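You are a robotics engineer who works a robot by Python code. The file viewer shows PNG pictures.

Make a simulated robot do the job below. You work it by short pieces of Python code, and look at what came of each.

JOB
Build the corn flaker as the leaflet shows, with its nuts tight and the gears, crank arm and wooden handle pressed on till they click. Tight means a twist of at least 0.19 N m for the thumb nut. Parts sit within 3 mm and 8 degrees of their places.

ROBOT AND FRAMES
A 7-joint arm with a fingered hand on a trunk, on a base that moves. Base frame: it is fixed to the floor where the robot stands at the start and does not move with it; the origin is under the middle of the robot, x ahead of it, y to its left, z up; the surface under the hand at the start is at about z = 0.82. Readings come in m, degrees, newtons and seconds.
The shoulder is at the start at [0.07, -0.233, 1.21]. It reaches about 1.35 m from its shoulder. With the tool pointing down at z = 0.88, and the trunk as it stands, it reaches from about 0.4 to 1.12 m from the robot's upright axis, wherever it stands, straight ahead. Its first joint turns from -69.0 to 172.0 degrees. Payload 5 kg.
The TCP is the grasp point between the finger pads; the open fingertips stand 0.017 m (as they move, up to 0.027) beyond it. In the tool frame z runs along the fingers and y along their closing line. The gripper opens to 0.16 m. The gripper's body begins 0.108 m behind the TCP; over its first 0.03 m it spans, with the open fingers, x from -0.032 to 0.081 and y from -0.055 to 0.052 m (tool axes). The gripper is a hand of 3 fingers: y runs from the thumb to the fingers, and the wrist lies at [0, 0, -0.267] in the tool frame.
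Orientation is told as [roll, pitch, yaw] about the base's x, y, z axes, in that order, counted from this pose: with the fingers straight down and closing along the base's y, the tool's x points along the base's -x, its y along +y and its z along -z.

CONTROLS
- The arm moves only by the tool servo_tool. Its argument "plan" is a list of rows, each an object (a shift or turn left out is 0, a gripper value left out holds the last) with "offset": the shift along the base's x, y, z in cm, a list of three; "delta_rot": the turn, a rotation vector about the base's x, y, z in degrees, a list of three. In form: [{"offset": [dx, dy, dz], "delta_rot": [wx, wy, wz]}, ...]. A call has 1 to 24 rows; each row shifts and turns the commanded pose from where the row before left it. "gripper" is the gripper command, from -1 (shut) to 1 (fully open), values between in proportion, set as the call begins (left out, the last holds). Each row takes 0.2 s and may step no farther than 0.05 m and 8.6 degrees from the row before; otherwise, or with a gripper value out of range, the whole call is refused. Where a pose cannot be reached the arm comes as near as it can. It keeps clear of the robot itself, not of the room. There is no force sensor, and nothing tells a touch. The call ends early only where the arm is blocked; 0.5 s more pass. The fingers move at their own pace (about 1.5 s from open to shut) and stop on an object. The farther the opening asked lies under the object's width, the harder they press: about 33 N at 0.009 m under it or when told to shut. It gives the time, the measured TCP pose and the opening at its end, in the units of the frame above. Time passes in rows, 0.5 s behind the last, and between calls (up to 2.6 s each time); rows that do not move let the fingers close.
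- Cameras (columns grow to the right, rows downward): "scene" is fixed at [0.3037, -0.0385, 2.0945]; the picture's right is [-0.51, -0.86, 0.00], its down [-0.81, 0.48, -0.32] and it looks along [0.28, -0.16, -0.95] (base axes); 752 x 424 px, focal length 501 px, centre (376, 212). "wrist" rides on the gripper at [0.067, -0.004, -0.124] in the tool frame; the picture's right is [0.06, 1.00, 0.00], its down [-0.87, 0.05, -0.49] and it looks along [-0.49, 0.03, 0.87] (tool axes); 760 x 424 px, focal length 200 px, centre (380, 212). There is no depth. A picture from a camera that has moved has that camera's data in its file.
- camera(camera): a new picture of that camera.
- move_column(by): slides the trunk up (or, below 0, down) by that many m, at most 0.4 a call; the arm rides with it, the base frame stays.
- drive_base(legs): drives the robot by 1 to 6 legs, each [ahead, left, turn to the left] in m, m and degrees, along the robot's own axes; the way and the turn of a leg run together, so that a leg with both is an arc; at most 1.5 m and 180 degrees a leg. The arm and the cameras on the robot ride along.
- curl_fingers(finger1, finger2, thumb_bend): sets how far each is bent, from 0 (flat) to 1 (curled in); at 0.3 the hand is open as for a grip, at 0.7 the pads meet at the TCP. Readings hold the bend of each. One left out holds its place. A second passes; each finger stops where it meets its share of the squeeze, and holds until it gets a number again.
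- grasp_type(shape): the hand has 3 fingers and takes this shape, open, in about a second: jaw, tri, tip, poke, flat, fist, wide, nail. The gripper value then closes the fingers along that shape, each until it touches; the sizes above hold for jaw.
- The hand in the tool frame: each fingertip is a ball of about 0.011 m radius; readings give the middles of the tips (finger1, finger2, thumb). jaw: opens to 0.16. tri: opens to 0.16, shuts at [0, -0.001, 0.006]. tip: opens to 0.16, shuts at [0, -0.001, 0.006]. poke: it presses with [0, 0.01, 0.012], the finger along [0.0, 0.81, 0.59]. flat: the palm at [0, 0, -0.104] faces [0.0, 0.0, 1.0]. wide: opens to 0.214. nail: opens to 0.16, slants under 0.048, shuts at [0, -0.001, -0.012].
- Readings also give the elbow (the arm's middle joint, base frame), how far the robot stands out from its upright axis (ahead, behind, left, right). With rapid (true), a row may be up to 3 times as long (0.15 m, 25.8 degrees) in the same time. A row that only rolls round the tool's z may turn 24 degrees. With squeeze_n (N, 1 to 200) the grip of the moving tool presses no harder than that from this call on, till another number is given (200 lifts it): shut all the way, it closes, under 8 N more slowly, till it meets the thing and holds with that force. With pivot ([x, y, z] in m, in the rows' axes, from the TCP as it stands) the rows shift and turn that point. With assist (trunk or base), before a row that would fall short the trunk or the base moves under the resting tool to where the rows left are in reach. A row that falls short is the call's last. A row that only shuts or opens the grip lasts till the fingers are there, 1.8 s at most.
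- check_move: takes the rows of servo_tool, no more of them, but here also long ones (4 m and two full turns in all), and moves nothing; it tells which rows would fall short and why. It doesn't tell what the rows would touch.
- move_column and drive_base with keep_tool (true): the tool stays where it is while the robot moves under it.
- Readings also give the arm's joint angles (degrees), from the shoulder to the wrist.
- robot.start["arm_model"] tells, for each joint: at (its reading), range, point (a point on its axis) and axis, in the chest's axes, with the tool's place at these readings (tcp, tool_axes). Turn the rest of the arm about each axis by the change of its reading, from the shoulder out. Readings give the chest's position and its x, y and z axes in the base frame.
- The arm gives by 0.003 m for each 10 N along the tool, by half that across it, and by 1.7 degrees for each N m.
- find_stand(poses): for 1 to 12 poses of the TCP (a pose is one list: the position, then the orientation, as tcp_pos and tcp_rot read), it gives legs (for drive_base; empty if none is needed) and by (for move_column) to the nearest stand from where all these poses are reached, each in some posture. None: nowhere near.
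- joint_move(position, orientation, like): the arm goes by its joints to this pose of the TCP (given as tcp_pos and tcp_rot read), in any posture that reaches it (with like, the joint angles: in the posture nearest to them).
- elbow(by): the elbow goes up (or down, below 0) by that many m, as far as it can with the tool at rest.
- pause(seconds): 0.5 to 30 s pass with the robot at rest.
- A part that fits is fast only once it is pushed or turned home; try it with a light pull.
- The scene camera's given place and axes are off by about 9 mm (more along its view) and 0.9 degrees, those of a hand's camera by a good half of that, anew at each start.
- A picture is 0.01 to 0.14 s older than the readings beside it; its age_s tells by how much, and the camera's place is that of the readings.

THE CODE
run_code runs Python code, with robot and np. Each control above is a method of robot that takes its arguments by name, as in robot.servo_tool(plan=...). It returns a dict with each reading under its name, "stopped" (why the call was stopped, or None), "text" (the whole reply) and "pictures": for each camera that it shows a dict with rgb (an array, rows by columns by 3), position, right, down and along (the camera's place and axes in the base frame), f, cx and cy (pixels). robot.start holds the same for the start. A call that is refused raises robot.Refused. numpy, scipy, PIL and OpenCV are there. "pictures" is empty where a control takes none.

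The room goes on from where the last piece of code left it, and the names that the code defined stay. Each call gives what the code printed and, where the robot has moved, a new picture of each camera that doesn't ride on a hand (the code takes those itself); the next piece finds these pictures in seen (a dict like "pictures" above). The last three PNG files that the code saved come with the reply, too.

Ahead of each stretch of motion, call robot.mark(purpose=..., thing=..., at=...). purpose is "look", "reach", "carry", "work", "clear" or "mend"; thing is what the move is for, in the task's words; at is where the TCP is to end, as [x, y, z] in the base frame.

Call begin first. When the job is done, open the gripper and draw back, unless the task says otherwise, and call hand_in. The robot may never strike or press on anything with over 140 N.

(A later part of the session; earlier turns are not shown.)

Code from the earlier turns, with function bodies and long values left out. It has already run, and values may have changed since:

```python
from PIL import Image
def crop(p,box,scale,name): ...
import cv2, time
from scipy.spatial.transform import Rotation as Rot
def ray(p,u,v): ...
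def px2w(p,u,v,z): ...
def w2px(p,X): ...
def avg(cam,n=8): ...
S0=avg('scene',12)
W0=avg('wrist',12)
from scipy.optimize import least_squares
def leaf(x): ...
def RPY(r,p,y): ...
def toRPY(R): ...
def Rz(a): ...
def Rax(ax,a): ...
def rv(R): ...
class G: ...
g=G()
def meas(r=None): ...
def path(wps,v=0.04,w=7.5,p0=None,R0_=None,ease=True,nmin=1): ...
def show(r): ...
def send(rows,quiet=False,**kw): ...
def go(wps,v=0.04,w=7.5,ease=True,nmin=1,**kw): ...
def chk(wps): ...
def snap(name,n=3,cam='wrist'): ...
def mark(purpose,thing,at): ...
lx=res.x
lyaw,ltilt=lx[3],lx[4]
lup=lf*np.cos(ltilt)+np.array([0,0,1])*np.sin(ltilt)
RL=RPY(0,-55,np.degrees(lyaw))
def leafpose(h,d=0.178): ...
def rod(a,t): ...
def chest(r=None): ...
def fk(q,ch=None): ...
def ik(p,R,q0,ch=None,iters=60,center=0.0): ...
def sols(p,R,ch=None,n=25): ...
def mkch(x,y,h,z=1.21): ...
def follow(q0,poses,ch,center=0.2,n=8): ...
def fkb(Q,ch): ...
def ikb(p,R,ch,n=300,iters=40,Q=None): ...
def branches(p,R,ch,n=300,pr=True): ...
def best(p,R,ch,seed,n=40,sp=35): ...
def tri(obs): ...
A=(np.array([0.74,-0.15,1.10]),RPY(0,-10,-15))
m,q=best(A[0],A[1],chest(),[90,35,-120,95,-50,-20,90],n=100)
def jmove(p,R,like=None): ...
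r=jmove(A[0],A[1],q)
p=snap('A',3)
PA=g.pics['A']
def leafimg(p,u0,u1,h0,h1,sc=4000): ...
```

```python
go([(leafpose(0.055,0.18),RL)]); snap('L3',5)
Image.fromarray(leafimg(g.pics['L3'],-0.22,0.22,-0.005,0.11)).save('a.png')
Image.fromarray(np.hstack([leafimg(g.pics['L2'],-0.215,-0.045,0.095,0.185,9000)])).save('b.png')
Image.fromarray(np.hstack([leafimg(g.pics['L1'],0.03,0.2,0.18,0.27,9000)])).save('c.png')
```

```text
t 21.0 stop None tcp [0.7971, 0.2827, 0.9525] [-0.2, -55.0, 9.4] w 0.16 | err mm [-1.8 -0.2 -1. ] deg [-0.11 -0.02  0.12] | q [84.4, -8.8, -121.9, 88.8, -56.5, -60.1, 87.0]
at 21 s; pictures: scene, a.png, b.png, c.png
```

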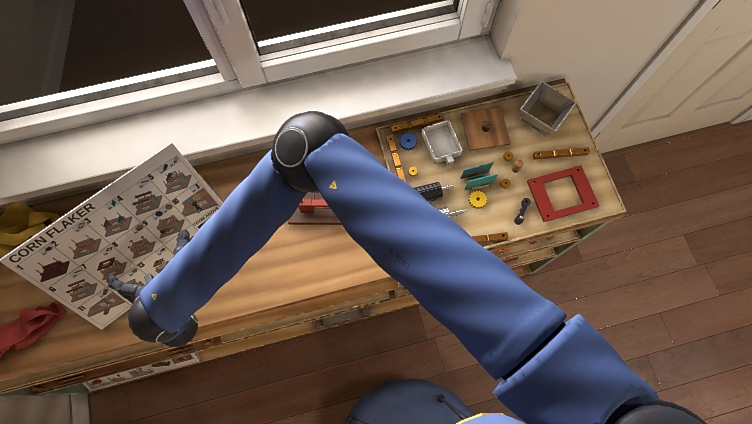

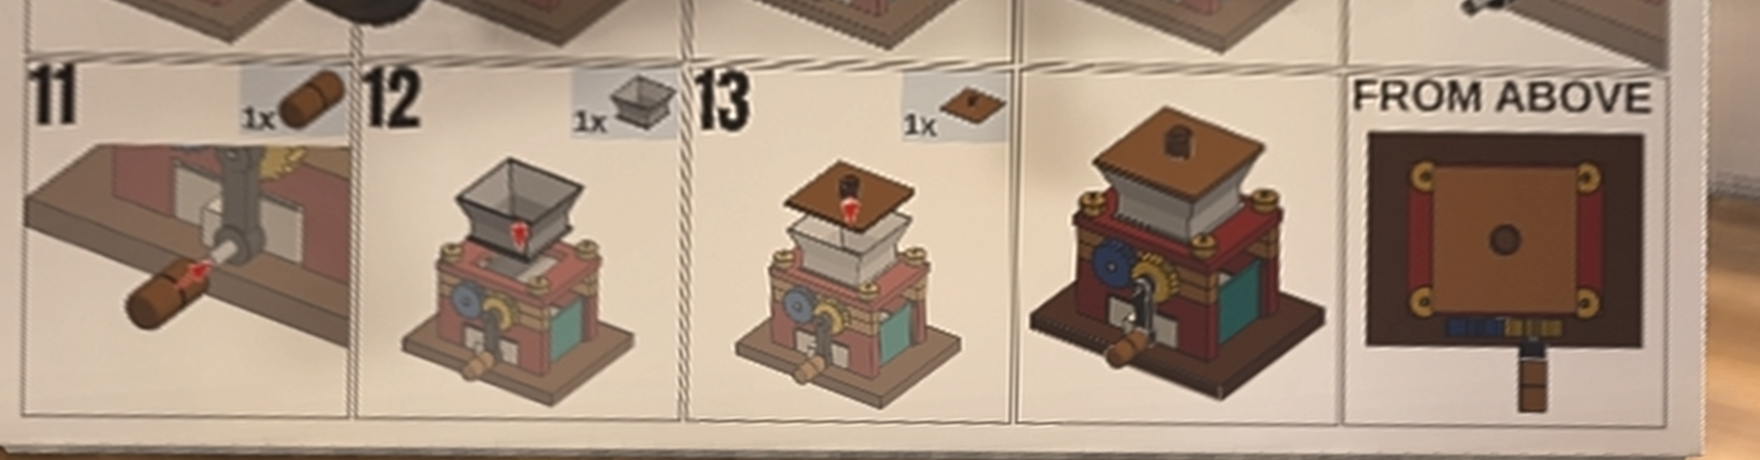

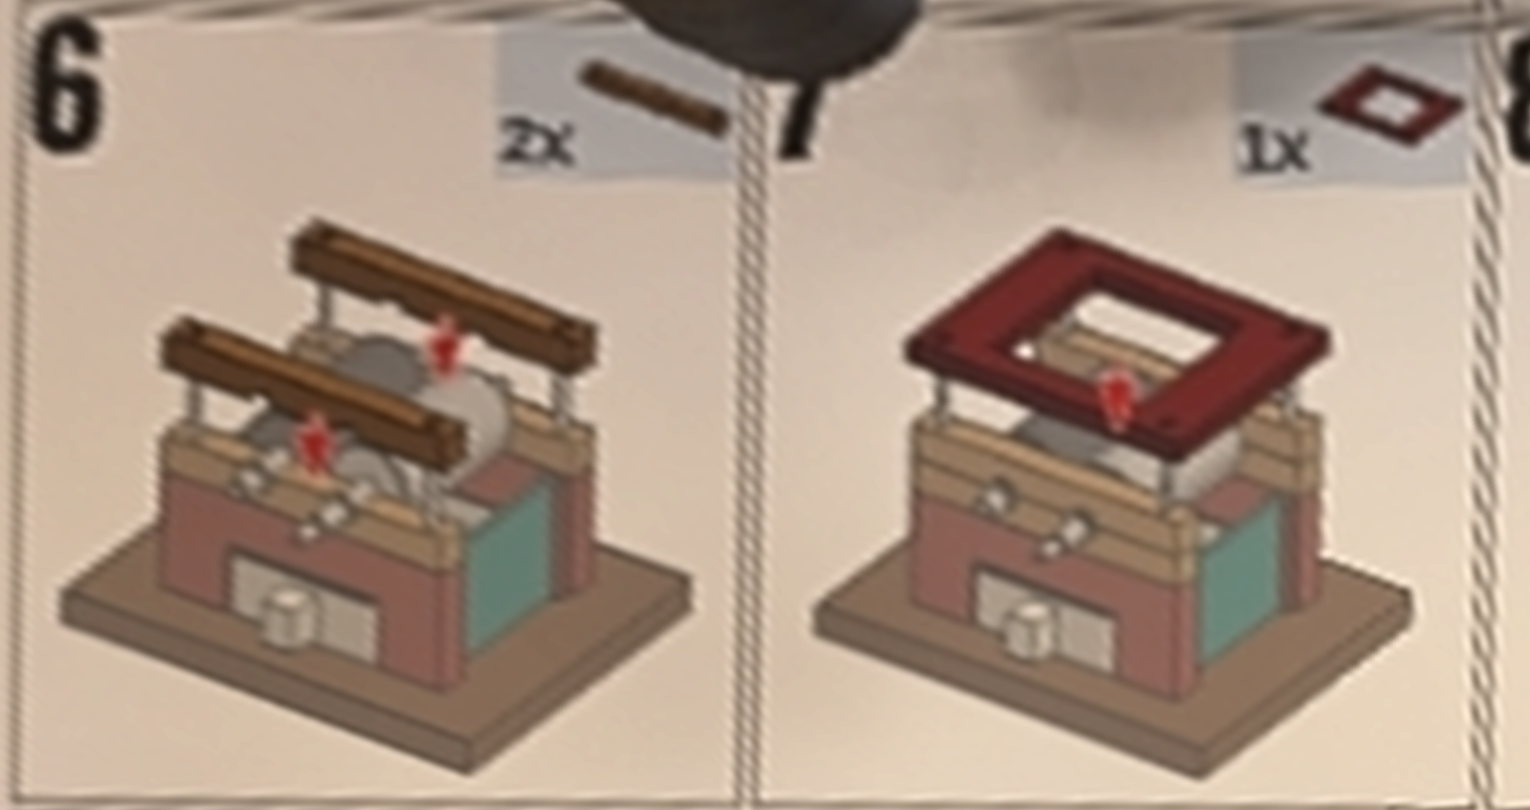

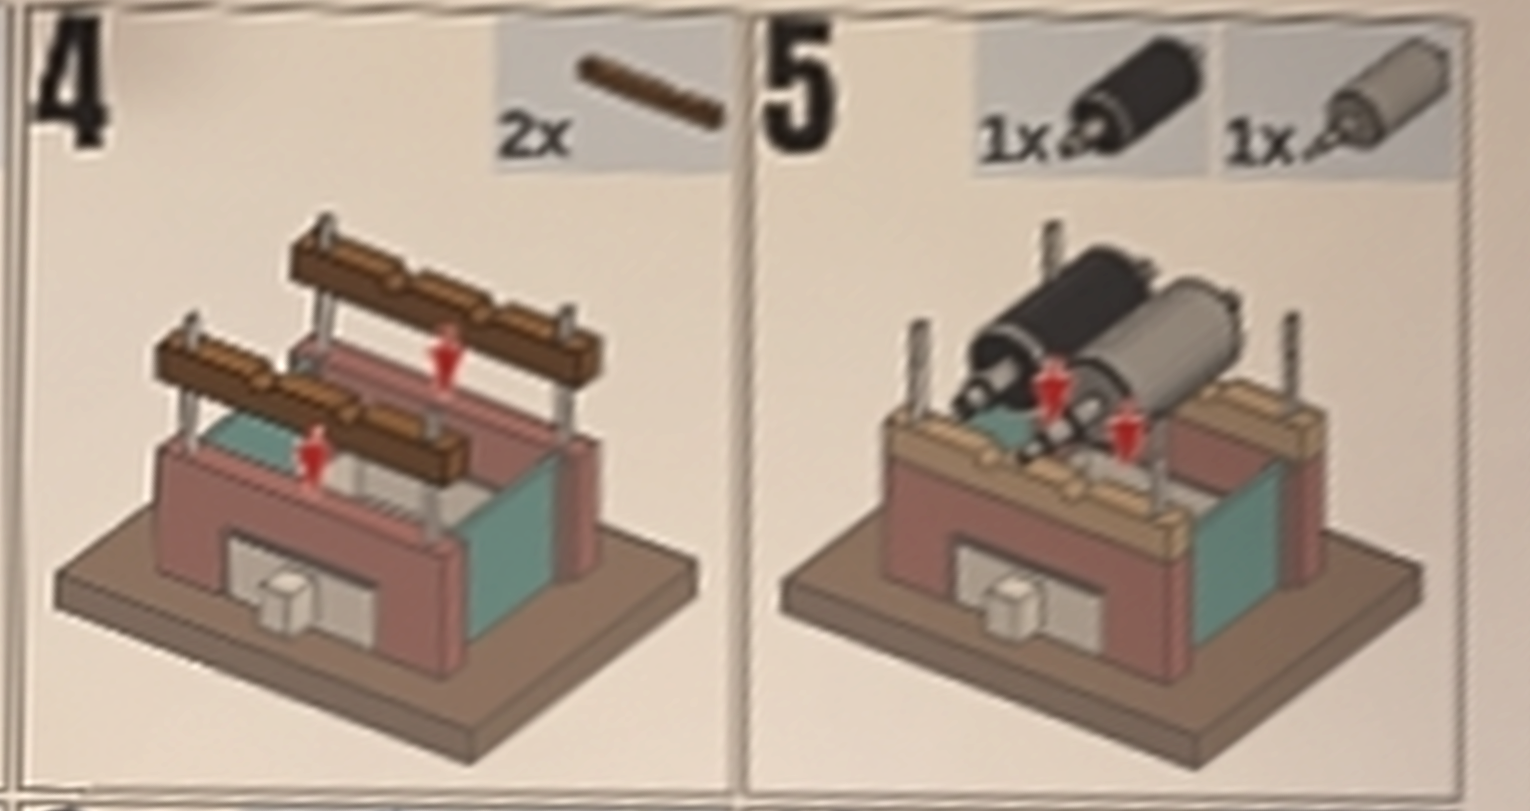

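```python
for k,p in g.pics.items():
    if p['cam']=='wrist': print(k,(p['R'].T@(p['position']-p['tcp'])*1000).round(1),rv(p['R'].T@np.c_[p['right'],p['down'],p['along']]@np.c_[W0['R'].T@W0['right'],W0['R'].T@W0['down'],W0['R'].T@W0['along']].T).round(2))
F1=([0.70,-0.12,0.99],RPY(0,-42,-31)); F2=([0.80,-0.22,1.035],RPY(0,0,-31)); D1=([0.70,-0.47,0.97],RPY(0,0,-18))
r=chk([F1,F2,D1])
mark('reach','drawer',D1[0])
go([F1],v=0.045); p=snap('F1',4); crop(p,(180,0,580,260),4,'a.png')
go([([0.74,-0.17,1.035],RPY(0,-20,-31)),F2],v=0.045); p=snap('F2',4); crop(p,(180,0,580,260),4,'b.png')
```

```text
W0 [  65.6   -4.4 -126.1] [ 0.  0. -0.]
W1 [  66.1   -3.5 -124.1] [-0.12 -0.05 -0.13]
A [  65.9   -4.  -123.8] [ 0.15  0.07 -0.  ]
L1 [  65.1   -4.3 -124.3] [ 0.09  0.06 -0.15]
L2 [  65.5   -4.9 -123. ] [-0.09  0.16 -0.26]
L3 [  66.7   -5.3 -125.8] [-0.08  0.22 -0.18]
every row is in reach
fingertips at the last pose, as now bent (base frame): [[0.713, -0.379, 0.964], [0.742, -0.389, 0.964], [0.671, -0.557, 0.964]]
t 24.3 stop None tcp [0.6974, -0.1206, 0.9898] [0.1, -41.9, -30.7] w 0.16 | err mm [-2.6 -0.6 -0.2] deg [0.12 0.05 0.37] | q [102.6, 1.4, -140.6, 118.0, -75.8, -34.9, 151.5]
t 26.4 stop None tcp [0.7981, -0.2205, 1.0338] [-0.1, 0.4, -31.2] w 0.16 | err mm [-1.9 -0.5 -1.2] deg [ 0.12  0.39 -0.2 ] | q [101.9, 33.3, -122.3, 96.2, -63.6, 7.2, 92.8]
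at 26 s; pictures: scene, a.png, b.png
```

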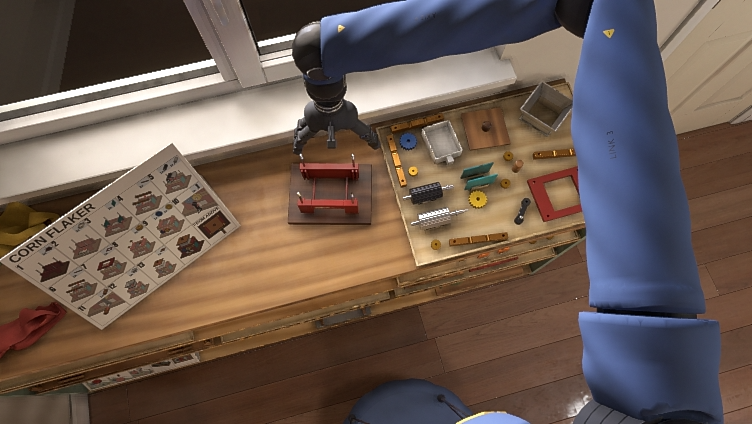

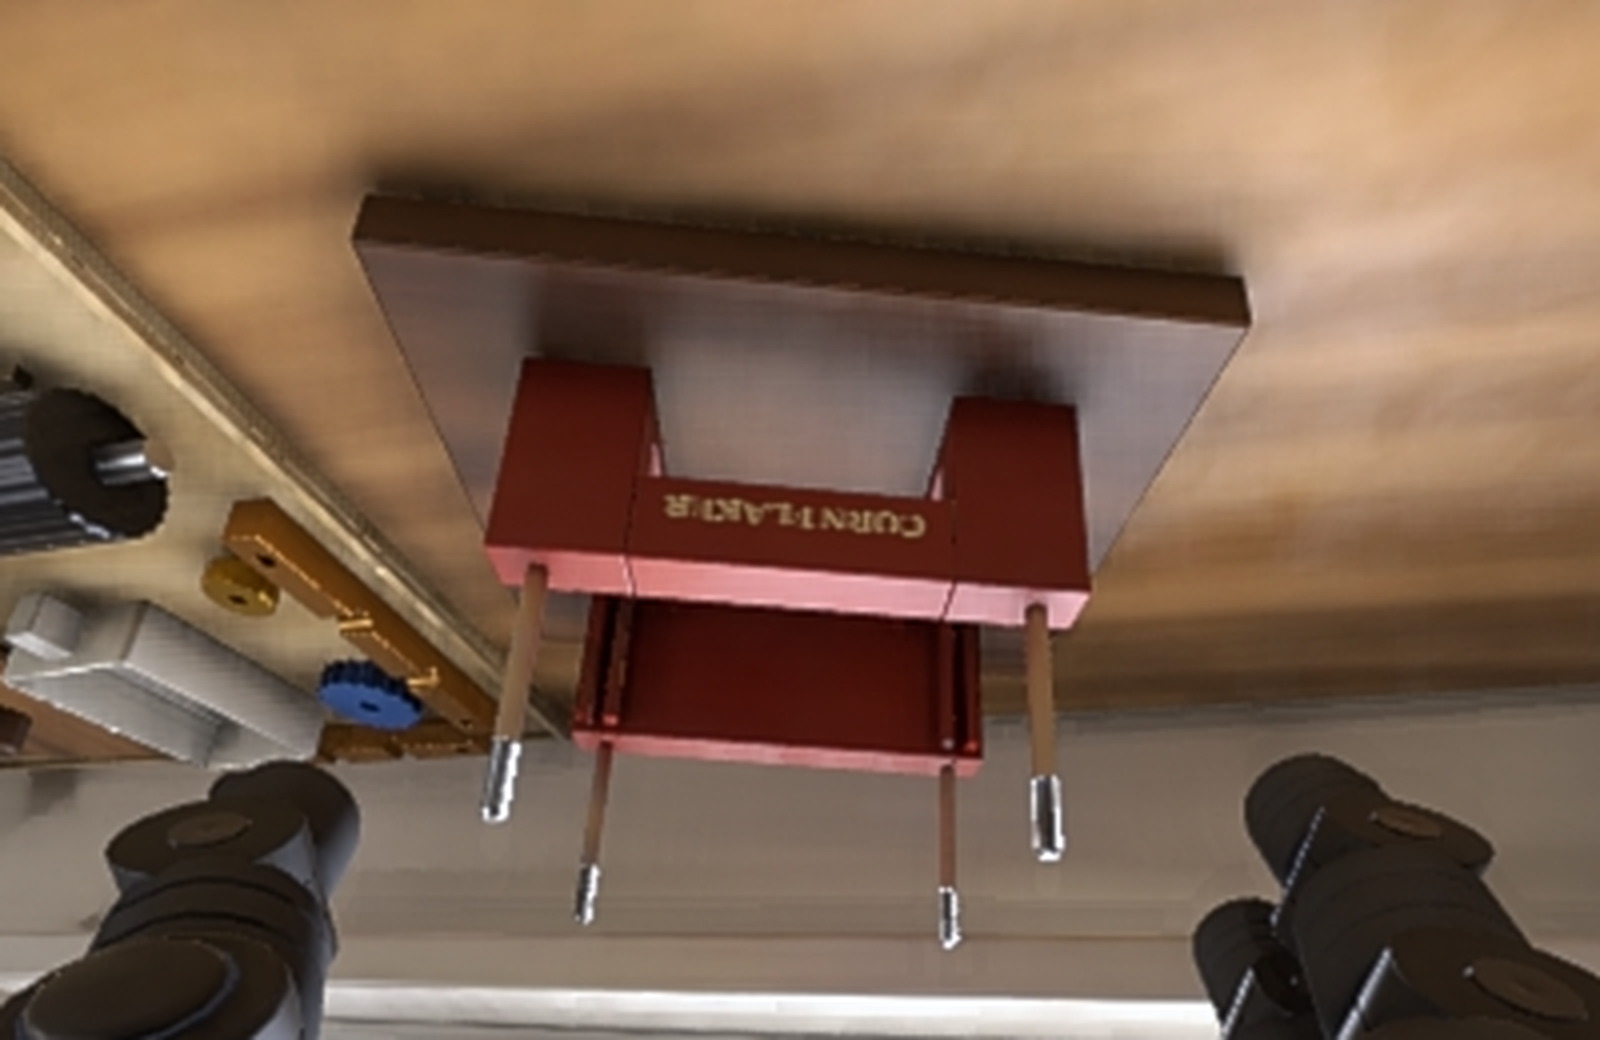

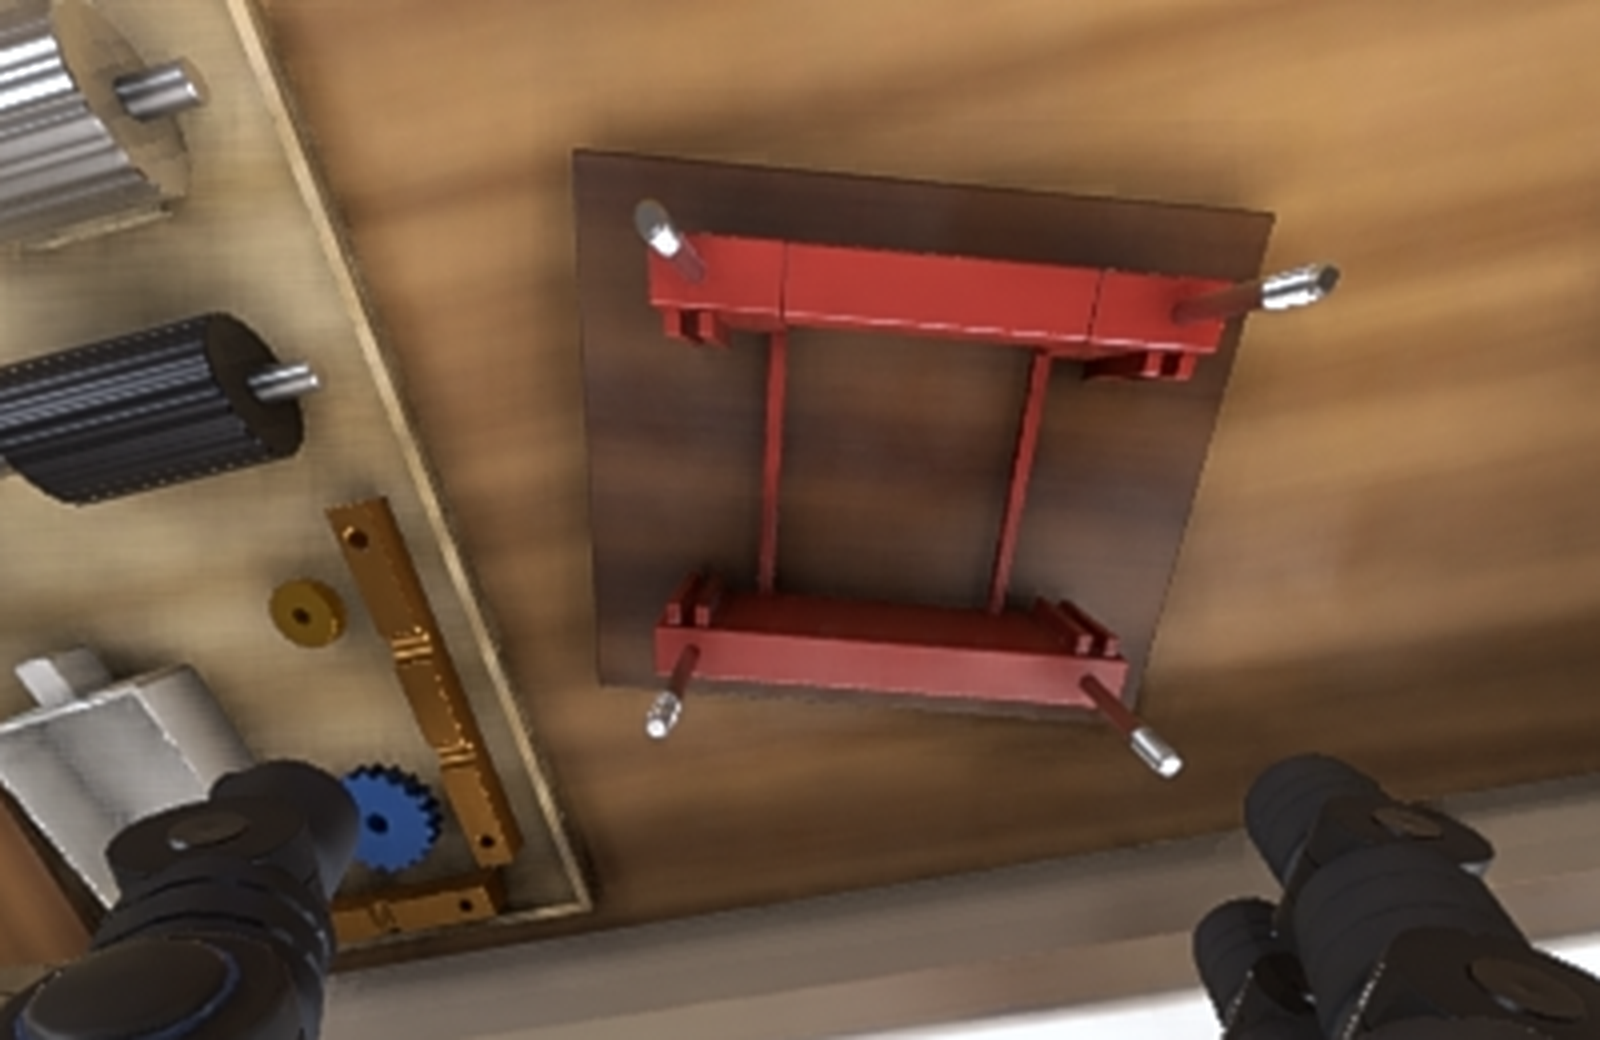

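```python
D1=([0.705,-0.49,0.965],RPY(0,0,-20))
go([([0.765,-0.36,1.03],RPY(0,0,-25)),D1],v=0.045); p=snap('D1',4); crop(p,(0,0,760,260),2.5,'a.png'); crop(p,(240,0,560,260),5,'b.png')
```

```text
t 28.4 stop None tcp [0.7046, -0.4898, 0.9653] [0.4, 0.1, -20.1] w 0.16 | err mm [-0.4  0.2  0.3] deg [ 0.41 -0.04 -0.1 ] | q [99.1, 59.2, -124.0, 100.6, -63.2, -0.2, 60.2]
at 28 s; pictures: scene, a.png, b.png
```

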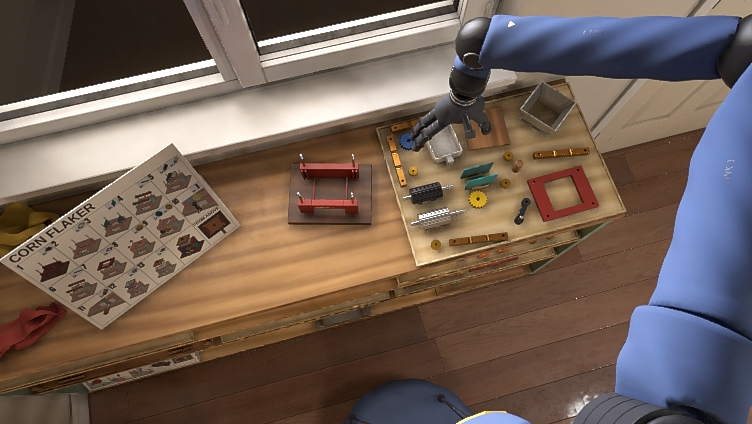

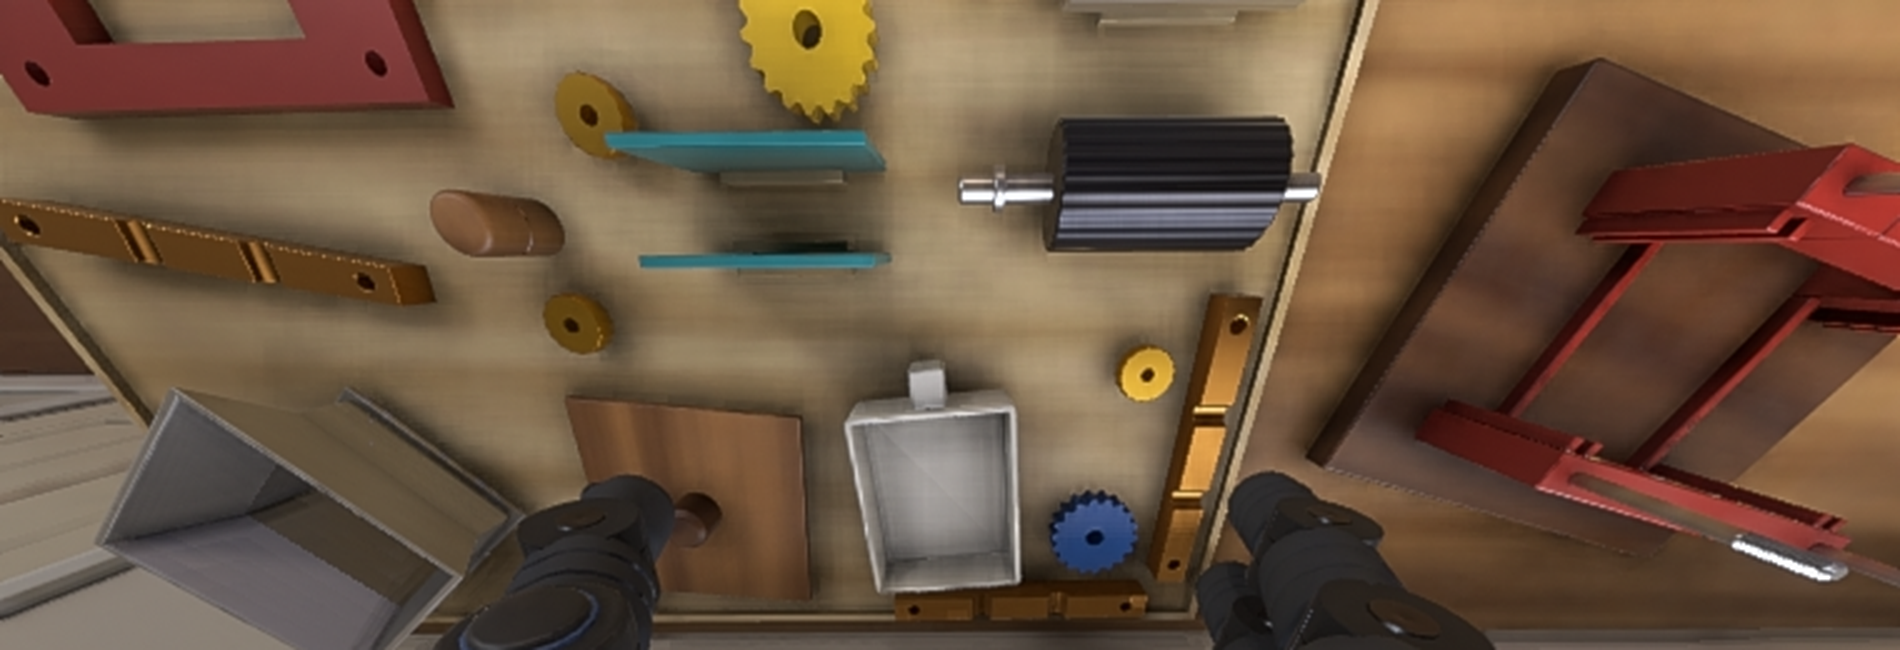

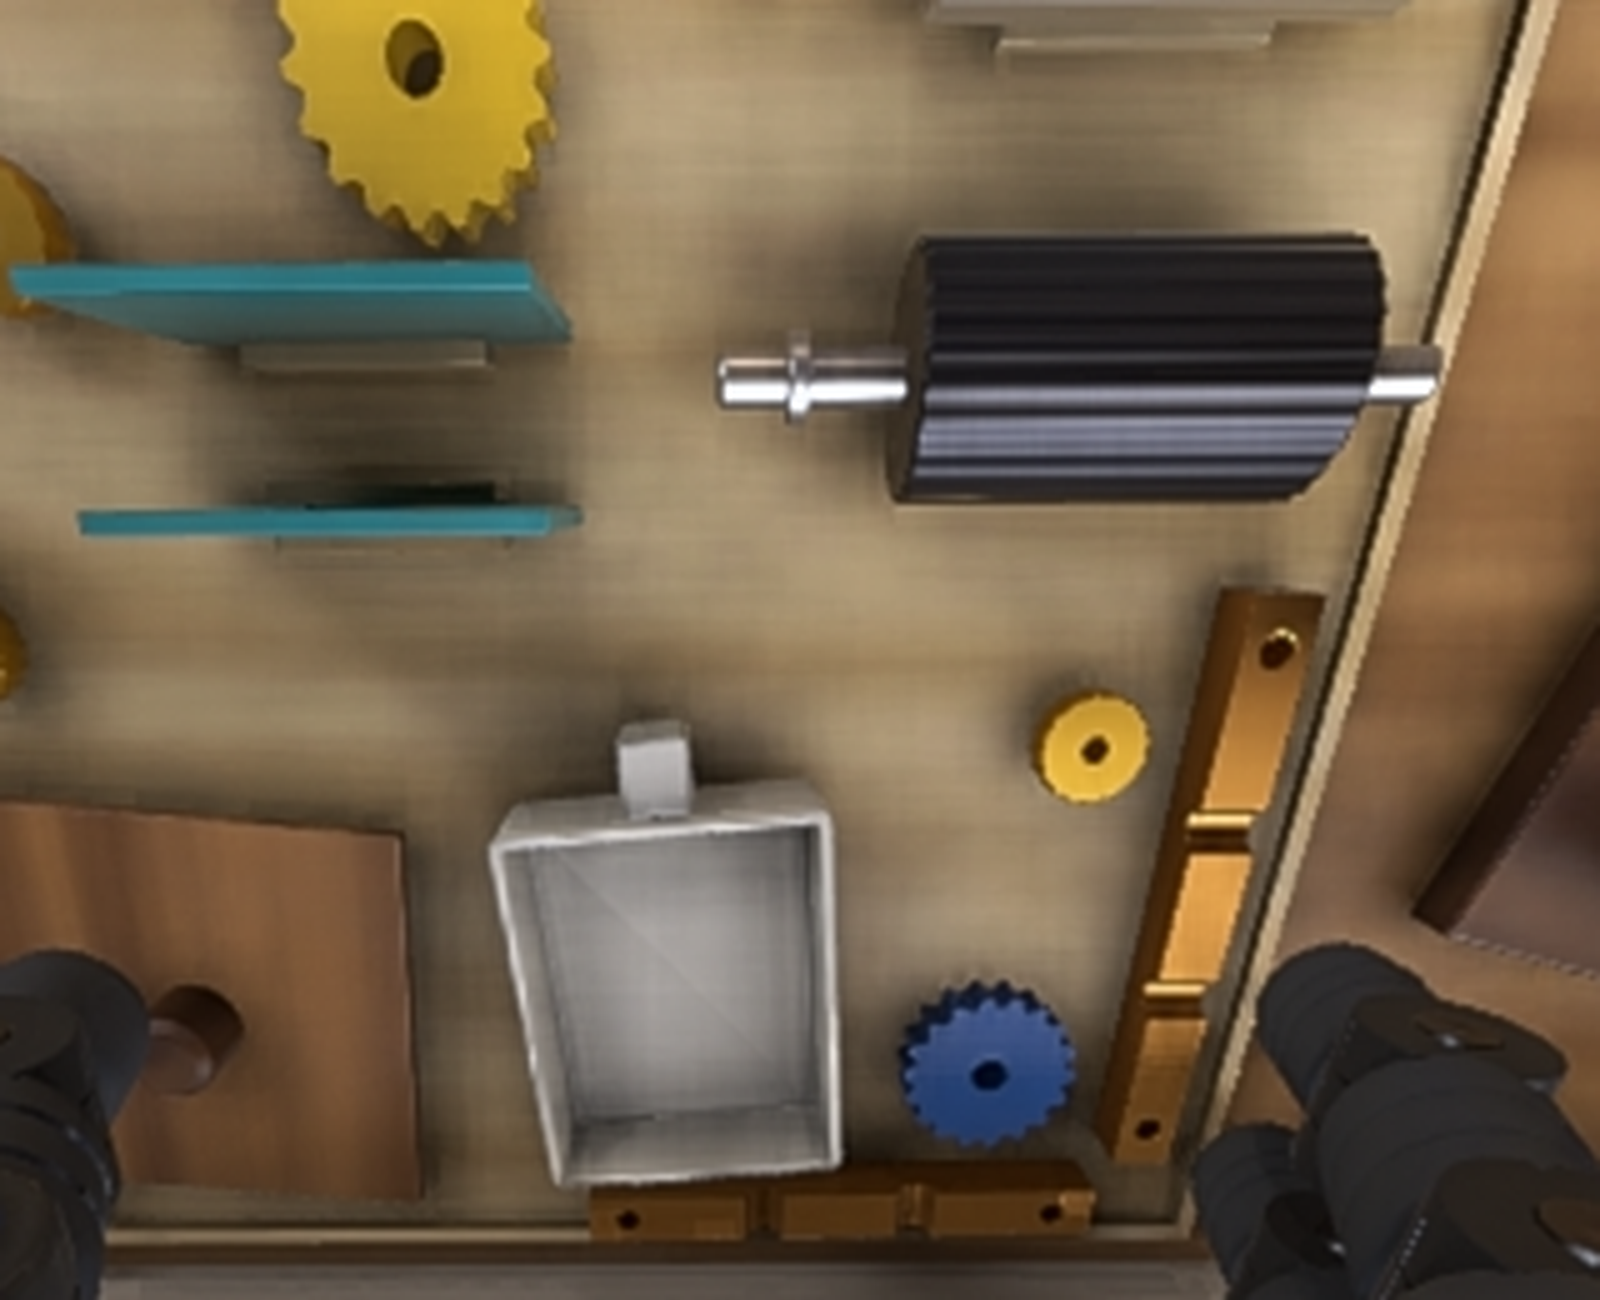

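```python
from scipy.ndimage import map_coordinates, gaussian_filter
from PIL import ImageDraw
CAMn=np.array([0.0659,-0.0043,-0.1245])
_w=[p for p in g.pics.values() if p['cam']=='wrist']
CAMn=np.mean([p['R'].T@(p['position']-p['tcp']) for p in _w],0)
CRn=Rot.from_matrix([p['R'].T@np.c_[p['right'],p['down'],p['along']] for p in _w]).mean().as_matrix()
CAMn=np.array([0.067,-0.004,-0.124])*0.5+CAMn*0.5
print(CAMn,CRn.T.round(4))
g.mount=np.zeros(8); g.smount=np.zeros(6); g.dp={}
def toolpose(name,d=None):
    p=g.pics[name]
    if 'tp' not in p:
        Rc=np.c_[p['right'],p['down'],p['along']]@CRn.T
        R=Rot.from_matrix([Rc,p['R']]).mean().as_matrix()
        p['tp']=(0.5*(p['tcp']+p['position']-R@CAMn),R)
    t,R=p['tp']; d=g.dp.get(name,np.zeros(6)) if d is None else d
    return t+d[:3]/1000,Rot.from_rotvec(np.radians(d[3:])).as_matrix()@R
def cam(name,mount=None,d=None):
    p=g.pics[name]
    if p['cam']=='scene':
        m=g.smount if mount is None else mount
        R=np.c_[p['right'],p['down'],p['along']]@Rot.from_rotvec(np.radians(m[3:6])).as_matrix(); c=p['position']+m[:3]/1000; f=p['f']
    else:
        m=g.mount if mount is None else mount; t,Rt=toolpose(name,d)
        R=Rt@CRn@Rot.from_rotvec(np.radians(m[3:6])).as_matrix(); c=t+Rt@(CAMn+m[:3]/1000); f=p['f']+m[6]
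    return dict(position=c,right=R[:,0],down=R[:,1],along=R[:,2],f=f,cx=p['cx'],cy=p['cy'],rgb=p['rgb'])
def T3(names_uv): 
    X,e=tri([(cam(n),uv_) for n,uv_ in names_uv]); return X,e
def c2(off,sc,*xy): return (off[0]+xy[0]/sc,off[1]+xy[1]/sc)
f2=lambda *a:('F2',c2((180,0),4,*a)); f1=lambda *a:('F1',c2((180,0),4,*a)); fa=lambda *a:('A',c2((290,40),6,*a)); d1=lambda *a:('D1',c2((0,0),2.5,*a)); d1b=lambda *a:('D1',c2((240,0),5,*a)); fab=lambda *a:('A',c2((0,0),5,*a)); w0b=lambda *a:('W0',c2((310,0),5,*a)); w1=lambda *a:('W1',c2((150,0),3,*a)); w0a=lambda *a:('W0',c2((130,0),6,*a)); s0=lambda *a:('S0',c2((275,140),10,*a)); s0b=lambda *a:('S0',c2((370,80),5,*a))
PT={'bFR':[f2(573,150),f1(352,238),fa(193,111),d1(1603,59),w0b(972,738),s0(959,826)],
'bFL':[f2(1274,213),f1(1251,325),fa(972,438),s0(131,818)],
'bBR':[f2(599,686),fa(107,709),d1(1325,467),w0b(684,1035),s0(968,244)],
'wFRtop':[f1(484,544),fa(254,326),d1(1848,144),s0(829,659)],
'wFLtop':[f1(1090,590),fa(860,562),s0(226,650)],
'wFRbot':[f1(525,358),fa(303,279),d1(1616,170)],
'wBRtop':[f2(657,626),f1(573,729),fa(188,715),s0(836,296)],
'wBLtop':[f2(1127,659),f1(982,758),fa(692,882),s0(248,290)],
'seamR':[f2(785,241),f1(628,556),fa(407,386)],
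'seamL':[f2(1102,269),f1(952,581),fa(734,519)],
'blue':[f2(378,824),f1(370,705),fab(1267,866),d1b(989,1074),w0b(417,1038),w1(717,509),s0b(192,303)],
'nut1':[f2(302,616),f1(238,599),fab(1218,644),d1b(1095,749),w0b(522,873),w1(756,439),s0b(215,454)],
'barAh1':[f2(356,538),f1(265,559),fab(1298,587),d1b(1278,648),w0b(623,856),s0b(164,504)],
'barAh2':[f2(488,841),fab(1388,913),d1b(1148,1128),w0b(496,1098),s0b(104,295)],
'yellow':[fab(519,132),d1b(415,58),w0b(293,420),w1(671,271),s0b(540,595)],
'nut2':[fab(261,212),d1(588,115),w0a(1119,474),w1(582,262),s0b(680,514)],
'nut3':[fab(364,497),d1(571,325),w0a(962,698),w1(532,327),s0b(694,377)],
'plate1':[d1(376,63),w0a(859,297),w1(511,213),s0b(821,511)],
'plate2':[d1(37,73),w0a(346,91),w1(374,158),s0b(1040,450)],
'lid1':[d1(566,396),fab(412,598),w0a(900,781),s0b(702,320)],
'lid2':[d1(802,418),fab(770,658),w0b(125,785),s0b(502,350)],
}
names=['W0','W1','A','F1','F2','D1']; keys_=list(PT)
X0=np.array([T3(PT[k])[0] for k in keys_])
def resid(x):
    m=np.r_[x[:7],0]; sm=x[7:13]; D=x[13:13+6*len(names)].reshape(-1,6); X=x[13+6*len(names):].reshape(-1,3)
    C={n:cam(n,m,D[i]) for i,n in enumerate(names)}; C['S0']=cam('S0',sm)
    r=[(w2px(C[n],X[j])-uv_)/0.35 for j,k in enumerate(keys_) for n,uv_ in PT[k]]
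    return np.r_[np.concatenate(r),m[:3]/3,m[3:6]/0.4,m[6]/0.01,sm[:3]/7,sm[3:]/0.6,(D/np.array([.5,.5,.5,.08,.08,.08])).ravel()]
x0=np.r_[np.zeros(13+6*len(names)),X0.ravel()]
sol=least_squares(resid,x0,loss='soft_l1',x_scale='jac')
x=sol.x; print('mount',x[:7].round(2),'scene',x[7:13].round(2)); print(x[13:13+6*len(names)].reshape(-1,6).round(2))
cov=np.linalg.inv(sol.jac.T@sol.jac); print('sd',np.sqrt(np.diag(cov))[:13].round(2)); print('rms',np.sqrt(np.mean(resid(x)[:-13-6*len(names)]**2))*0.35)
g.mount[:7]=x[:7]; g.smount=x[7:13].copy()
for i,n in enumerate(names): g.dp[n]=x[13+6*i:19+6*i].copy()
XP=dict(zip(keys_,x[13+6*len(names):].reshape(-1,3)))
for k in keys_: print(k,XP[k].round(4))
```

```text
[ 0.06632959 -0.00424296 -0.12432132] [[ 6.130e-02  9.981e-01  3.000e-04]
 [-8.694e-01  5.360e-02 -4.911e-01]
 [-4.902e-01  2.990e-02  8.711e-01]]
mount [ 5.67  0.84  2.97  0.01 -0.1  -0.56 -0.  ] scene [ 1.53  0.61  2.47 -0.41 -0.13  0.04]
[[ 0.23 -0.1   0.21  0.01 -0.03  0.03]
 [-0.15 -0.05  0.03 -0.01  0.04  0.01]
 [-0.17 -0.04  0.15 -0.04 -0.02  0.01]
 [-0.02 -0.29 -0.02 -0.01  0.01 -0.01]
 [ 0.26  0.14 -0.27  0.01 -0.02  0.02]
 [-0.12  0.37 -0.12  0.02  0.01 -0.1 ]]
sd [1.28 1.94 1.33 0.16 0.1  0.13 0.01 5.57 5.15 3.84 0.25 0.22 0.14]
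rms 0.2416447965879679
bFR [ 0.6437 -0.22    0.8407]
bFL [ 0.7564 -0.0339  0.8413]
bBR [ 0.7864 -0.3067  0.8409]
wFRtop [ 0.6839 -0.206   0.9024]
wFLtop [ 0.7618 -0.0763  0.9025]
wFRbot [ 0.6835 -0.205   0.8423]
wBRtop [ 0.769  -0.2564  0.9022]
wBLtop [ 0.8467 -0.1279  0.9024]
seamR [ 0.7017 -0.1755  0.9033]
seamL [ 0.744  -0.1059  0.9031]
blue [ 0.7948 -0.4299  0.8423]
nut1 [ 0.7113 -0.3932  0.8442]
barAh1 [ 0.6996 -0.3528  0.8471]
barAh2 [ 0.8227 -0.3892  0.8462]
yellow [ 0.5551 -0.4983  0.8432]
nut2 [ 0.5542 -0.588   0.8439]
nut3 [ 0.6161 -0.6409  0.8448]
plate1 [ 0.5182 -0.6559  0.8403]
plate2 [ 0.4851 -0.7795  0.8403]
lid1 [ 0.6431 -0.6674  0.8398]
lid2 [ 0.6856 -0.5613  0.8397]
at 28 s; pictures: none, as the robot has not moved
```

```python
def Box(lo,hi,T,edges=True):  # T=(t,R)
    lo=np.array(lo,float)/1000;hi=np.array(hi,float)/1000
    return dict(k='b',c=T[0]+T[1]@((lo+hi)/2),R=T[1],h=np.abs(hi-lo)/2,e=edges)
def Cyl(c,ax,r,l0,l1,T,edges=True,solid=True):
    R=T[1][:,[(ax+1)%3,(ax+2)%3,ax]]; c=np.array(c,float); c[ax]=(l0+l1)/2
    return dict(k='c',c=T[0]+T[1]@(c/1000),R=R,r=r/1000,l=abs(l1-l0)/2000,e=edges,solid=solid)
def Seg(a,b,T): return dict(k='s',a=T[0]+T[1]@(np.array(a,float)/1000),b=T[0]+T[1]@(np.array(b,float)/1000),e=True)
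def Circ(c,ax,r,T): return Cyl(c,ax,r,c[ax],c[ax],T,edges='circ',solid=False)
BE=[]
for ax in range(3):
    for s1 in (-1,1):
        for s2 in (-1,1):
            a=np.zeros(3);a[ax]=-1;a[(ax+1)%3]=s1;a[(ax+2)%3]=s2;b=a.copy();b[ax]=1;BE.append((a,b))
BEa=np.array([e[0] for e in BE]);BEb=np.array([e[1] for e in BE])
NS=14; TS=np.linspace(0.07,0.93,NS); NC=28; TH=np.arange(NC)*2*np.pi/NC; CS=np.c_[np.cos(TH),np.sin(TH),0*TH]; CT=np.c_[-np.sin(TH),np.cos(TH),0*TH]
def samples(prims,cpos):
    Xs=[];Ts=[]
    for P in prims:
        if not P['e']: continue
        if P['k']=='b':
            a=(BEa*P['h'])@P['R'].T+P['c'];b=(BEb*P['h'])@P['R'].T+P['c']
            Xs.append((a[:,None]+(b-a)[:,None]*TS[None,:,None]).reshape(-1,3));Ts.append(np.repeat((b-a)/NS,NS,0))
        elif P['k']=='s':
            Xs.append(P['a']+(P['b']-P['a'])*TS[:,None]);Ts.append(np.repeat((P['b']-P['a'])[None]/NS,NS,0))
        else:
            R=P['R']
            if P['e']!='sil':
                for s_ in ((1,) if P['e'] in('circ','top') else (-1,1)):
                    Xs.append(P['c']+R[:,2]*s_*P['l']+P['r']*CS@R.T);Ts.append(CT@R.T*P['r']*2*np.pi/NC)
            if P['e'] not in ('circ','top'):
                o=R.T@(cpos-P['c']); d=max(np.hypot(o[0],o[1]),P['r']*1.001); a0=np.arctan2(o[1],o[0]); da=np.arccos(P['r']/d)
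                for s_ in (-1,1):
                    b=P['c']+P['r']*(R[:,0]*np.cos(a0+s_*da)+R[:,1]*np.sin(a0+s_*da))
                    Xs.append(b+np.outer((TS*2-1)*P['l'],R[:,2]));Ts.append(np.repeat(R[:,2][None]*2*P['l']/NS,NS,0))
    return np.vstack(Xs),np.vstack(Ts)
def visible(prims,X,cpos,eps=0.0002):
    vis=np.ones(len(X),bool)
    for P in prims:
        if P['k']=='s' or not P.get('solid',True): continue
        o=P['R'].T@(cpos-P['c']); d=(X-cpos)@P['R']; d[np.abs(d)<1e-12]=1e-12
        if P['k']=='b':
            h=P['h']-eps; t1=(-h-o)/d;t2=(h-o)/d; tn=np.minimum(t1,t2).max(1);tf=np.maximum(t1,t2).min(1)
        else:
            a=d[:,0]**2+d[:,1]**2;b=o[0]*d[:,0]+o[1]*d[:,1];c=o[0]**2+o[1]**2-(P['r']-eps)**2;D=b*b-a*c;sq=np.sqrt(np.maximum(D,0))
            t1=(-(P['l']-eps)-o[2])/d[:,2];t2=((P['l']-eps)-o[2])/d[:,2]
            tn=np.maximum((-b-sq)/a,np.minimum(t1,t2));tf=np.minimum((-b+sq)/a,np.maximum(t1,t2));tf[D<=0]=-1
        vis&=~((tn<tf)&(tn<1)&(tf>0))
    return vis
def handballs(name):
    p=g.pics[name]
    if p['cam']!='wrist': return np.zeros((0,3)),np.zeros(0)
    t,R=toolpose(name); C=[];r=[]
    for i,tp in enumerate(p['tips']):
        sg=-1 if i==2 else 1; xb=(0.02,-0.02,0)[i]
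        j1=tp+np.array([0,sg*0.006,-0.022]); j2=np.array([(tp[0]+xb)/2,sg*(0.028+0.55*abs(tp[1])),-0.06]); j3=np.array([xb,sg*0.04,-0.11])
        for a,b,ra,rb in ((tp,j1,0.0125,0.0175),(j1,j2,0.0175,0.021),(j2,j3,0.021,0.022)):
            for s_ in np.linspace(0,1,6): C.append(t+R@(a+(b-a)*s_)); r.append(ra+(rb-ra)*s_)
    return np.array(C),np.array(r)
def handvis(name,X,cpos):
    C,r=handballs(name); vis=np.ones(len(X),bool); d=X-cpos; L=np.linalg.norm(d,axis=1); d=d/L[:,None]
    for c,rr in zip(C,r):
        tt=np.clip(d@(c-cpos),0,L); vis&=np.linalg.norm(cpos+d*tt[:,None]-c,axis=1)>rr
    return vis
def vis_samples(name,prims,C,occ=(),hand=True):
    X,T=samples(prims,C['position']); ok=((X-C['position'])@C['along'])>0.02
    uv=w2px(C,X); tn=w2px(C,X+T*0.01)-uv; ln_=np.linalg.norm(tn,axis=1)*100; tn/=np.linalg.norm(tn,axis=1)[:,None]+1e-12
    Hh,Ww=C['rgb'].shape[:2]
    ok&=(uv[:,0]>3)&(uv[:,0]<Ww-3)&(uv[:,1]>3)&(uv[:,1]<Hh-3)&visible(list(prims)+list(occ),X,C['position'])
    if hand: ok&=handvis(name,X,C['position'])
    return X,uv,tn,ln_,ok
def findedges(name,prims,C,k,occ=(),hand=True,thr=7,mask=None):
    X,uv,tn,ln_,ok=vis_samples(name,prims,C,occ,hand)
    if mask is not None: ok&=mask(name,X,uv)
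    idx=np.where(ok)[0]; uv=uv[idx];tn=tn[idx]; nr=np.c_[-tn[:,1],tn[:,0]]
    p=g.pics[name]
    if 'fl' not in p: p['fl']=gaussian_filter(p['rgb'].astype(float),(0.5,0.5,0))
    s=np.arange(-k-1,k+1.01,0.25); prof=0
    for dt in (-0.8,0,0.8):
        P=uv[:,None]+nr[:,None]*s[None,:,None]+tn[:,None]*dt-0.5
        prof=prof+np.stack([map_coordinates(p['fl'][...,c],[P[...,1],P[...,0]],order=1,mode='nearest') for c in range(3)],-1)/3
    gr=np.linalg.norm(prof[:,4:]-prof[:,:-4],axis=-1); ss=s[2:-2]
    pk=np.zeros_like(gr,bool); pk[:,1:-1]=(gr[:,1:-1]>=gr[:,2:])&(gr[:,1:-1]>gr[:,:-2])
    sc=np.where(pk,gr**0.7*np.exp(-0.5*(ss/(0.7*k))**2),0); j=sc.argmax(1); ii=np.arange(len(j)); good=(sc[ii,j]>0)&(gr[ii,j]>thr)
    j=np.clip(j,2,len(ss)-3); w_=np.stack([gr[ii,j+a] for a in (-2,-1,0,1,2)],1); w_=np.maximum(w_-0.6*w_[:,2:3],0); off=ss[j]+(w_@np.array([-.5,-.25,0,.25,.5]))/(w_.sum(1)+1e-9)
    wt=np.sqrt(np.minimum(ln_[idx]/3,1)*np.minimum(gr[ii,j]/25,1))
    return idx[good],(uv+nr*off[:,None])[good],nr[good],wt[good]
def fit(model,par,free,names,ks=(3,2,1.3,1.0),cams=False,mount=False,prior=None,occ=(),hand=True,pr=True,mask=None,extra=None,psd=(.55,.09)):
    """model(par,name)->prims ; free: dict name->prior sd"""
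    par=dict(par); fk_=list(free); p0=np.array([(prior or par).get(k,par[k]) for k in fk_]); sd=np.array([free[k] for k in fk_],float)
    cn=[n for n in names if g.pics[n]['cam']=='wrist' and (cams is True or (cams and n in cams))]
    def unpack(x):
        q=dict(par); q.update(zip(fk_,x[:len(fk_)])); i=len(fk_); m=g.mount.copy()
        if mount: m[:6]=x[i:i+6]; i+=6
        D={n:x[i+6*j:i+6*j+6] for j,n in enumerate(cn)}
        return q,m,D
    x=np.r_[[par[k] for k in fk_],g.mount[:6] if mount else [],*[g.dp.get(n,np.zeros(6)) for n in cn]]
    def CC(n,m,D): return cam(n,m,D.get(n)) if g.pics[n]['cam']=='wrist' else cam(n)
    for k in ks:
        q,m,D=unpack(x)
        E={n:findedges(n,model(q,n),CC(n,m,D),k,occ,hand,mask=mask) for n in names}
        def rs(x,raw=False):
            q,m,D=unpack(x); r=[]
            for n in names:
                C=CC(n,m,D); idx,tg,nr,wt=E[n]; X,_=samples(model(q,n),C['position']); e=((w2px(C,X[idx])-tg)*nr).sum(1)
                if raw: r.append(e); continue
                e=e/0.4; c=max(0.8,k*0.6); r.append(wt*np.sign(e)*c*np.sqrt(np.log1p((e/c)**2)))
            if raw: return r
            r.append((x[:len(fk_)]-p0)/sd)
            if mount: r+= [m[:3]/4,m[3:6]/0.5]
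            for n in cn: r.append(D[n]/np.repeat(psd,3))
            if extra: r.append(extra(q,m,D))
            return np.concatenate(r)
        so=least_squares(rs,x,x_scale='jac',max_nfev=8,diff_step=None); x=so.x
    q,m,D=unpack(x); g.dp.update({n:d.copy() for n,d in D.items()})
    if mount: g.mount=m
    sds=np.sqrt(np.diag(np.linalg.pinv(so.jac.T@so.jac)))
    if pr:
        print(' '.join('%s=%.2f(%.2f)'%(k,q[k],s_) for k,s_ in zip(fk_,sds)))
        if mount: print('mount',m[:6].round(2),sds[len(fk_):len(fk_)+6].round(2))
        print(' '.join('%s:n%d/%.2f'%(n,len(e),np.median(np.abs(e)) if len(e) else 0) for n,e in zip(names,rs(x,True))))
        for n in cn: print('  ',n,D[n].round(2))
    return q
def overlay(name,prims,fn=None,box=None,sc=None,occ=(),hand=True,pad=12,size=900,pts=None,gain=1.0):
    C=cam(name); X,uv,tn,ln_,ok=vis_samples(name,prims,C,occ,hand)
    if box is None:
        u=uv[ok]; box=[max(0,int(u[:,0].min()-pad)),max(0,int(u[:,1].min()-pad)),min(C['rgb'].shape[1],int(u[:,0].max()+pad)),min(424,int(u[:,1].max()+pad))]
    sc=sc or min(10,size/max(box[2]-box[0],box[3]-box[1]))
    im=Image.fromarray(np.clip(C['rgb']*float(gain),0,255).astype(np.uint8)).crop(box); im=im.resize((int(im.width*sc),int(im.height*sc)),Image.BICUBIC); dr=ImageDraw.Draw(im)
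    for (u,v) in (uv[ok]-box[:2])*sc: dr.ellipse([u-1,v-1,u+1,v+1],fill=(0,255,0))
    if pts is not None:
        for (u,v) in (w2px(C,np.array(pts))-box[:2])*sc: dr.line([u-5,v,u+5,v],fill=(255,0,255)); dr.line([u,v-5,u,v+5],fill=(255,0,255))
    dr.text((3,3),'%s %s x%.2f'%(name,list(box[:2]),sc),fill=(255,255,255))
    if fn: im.save(fn)
    return im
def hcat(ims,fn):
    o=Image.new('RGB',(sum(i.width for i in ims),max(i.height for i in ims))); x_=0
    for i in ims: o.paste(i,(x_,0)); x_+=i.width
    o.save(fn)
def TT(q,pre=''): return (np.array([q[pre+'x'],q[pre+'y'],q[pre+'z']])/1000,Rot.from_euler('xyz',[q.get(pre+'roll',0),q.get(pre+'pitch',0),q[pre+'yaw']],degrees=True).as_matrix())
def frame(q,n=None):
    T=TT(q); L=q['wl']/2; xo=q['xo']; xi=q['xi']; H=q['H']; op=q['op']
    P=[Box([-q['bx']/2+q['bo'],-q['by']/2,-q['bh']],[q['bx']/2+q['bo'],q['by']/2,0],T),Box([xi,-L,0],[xo,L,H],T),Box([-xo,-L,0],[-xi,-op,H],T),Box([-xo,op,0],[-xi,L,H],T),Box([-xo,-op,q['oh']],[-xi,op,H],T)]
    for sx in (-1,1):
        for sy in (-1,1):
            P.append(Cyl([sx*q['sx'],sy*q['sy'],0],2,q['sr'],H,q['th0'],T,'sil')); P.append(Cyl([sx*q['sx'],sy*q['sy'],0],2,q['tr'],q['th0'],q['th1'],T))
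            for gy in (q['g1'],q['g2']): P.append(Box([sx*xi,sy*(gy-q['gw']/2),0],[sx*(xi-q['gd']),sy*(gy+q['gw']/2),q['gh']],T))
    for sy in (-1,1): P.append(Box([-xi,sy*q['r0'],0],[xi,sy*q['r1'],q['rh']],T))
    return P
c_=(XP['bFL']+XP['bBR'])/2; yaw=np.degrees(np.arctan2(*(XP['bBR']-XP['bFR'])[[1,0]]))
FR=dict(x=c_[0]*1000,y=c_[1]*1000,z=841,yaw=yaw,bx=167,by=217.6,bh=14,bo=0,wl=151,xo=58,xi=41,H=61.3,op=40.7,oh=35,sx=49.5,sy=65,sr=2.6,tr=3.2,th0=105,th1=125,g1=63,g2=71,gw=3.5,gd=6,gh=61,r0=40.7,r1=44.5,rh=6)
TF=TT(FR)
for nm,o in dict(FRtop=[f2(650,215),f1(494,815)],FLtop=[f2(1328,278),f1(1048,855)],BRtop=[f2(657,727),f1(585,918)],BLtop=[f2(1170,766),f1(950,943)],FLth=[f2(1262,294),f1(1044,775)],FLbot=[f2(1182,311),f1(1035,607)],BLbot=[f2(1087,682),f1(948,767)],g1=[f2(701,620),f1(610,720)],g2=[f2(672,618),f1(582,719)]).items():
    X,e=T3(o); print(nm,(TF[1].T@(X-TF[0])*1000).round(1),e)
for k in ['wFRtop','wFLtop','wBRtop','wBLtop','seamR','seamL']: print(k,(TF[1].T@(XP[k]-TF[0])*1000).round(1))
hcat([overlay('F2',frame(FR)),overlay('F1',frame(FR))],'a.png')
```

```text
FRtop [-49.5 -63.7 129.5] [array([-0.1, -0. ]), array([ 0.1, -0. ])]
FLtop [-49.   64.  130.1] [array([-0.2,  0. ]), array([0.1, 0.1])]
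BRtop [ 50.8 -63.3 129.2] [array([0.5, 0.1]), array([-0.4, -0. ])]
BLtop [ 51.1  64.4 129.8] [array([0.3, 0. ]), array([-0.2, -0.1])]
FLth [-48.7  63.2 109.2] [array([ 1.2, -0.1]), array([-0.9, -0.4])]
FLbot [-49.6  63.9  62.3] [array([-0.2,  0. ]), array([0.2, 0.1])]
BLbot [50.6 64.3 62.2] [array([0.2, 0. ]), array([-0.2, -0.1])]
g1 [ 41.2 -61.5  57.6] [array([-0.1, -0. ]), array([0.1, 0. ])]
g2 [ 41.  -71.1  58.1] [array([-0.4, -0.1]), array([0.4, 0. ])]
wFRtop [-56.3 -76.   61.4]
wFLtop [-57.1  75.3  61.5]
wBRtop [ 42.7 -74.8  61.2]
wBLtop [42.3 75.3 61.4]
seamR [-56.8 -40.6  62.3]
seamL [-56.9  40.8  62.1]
at 28 s; pictures: a.png
```

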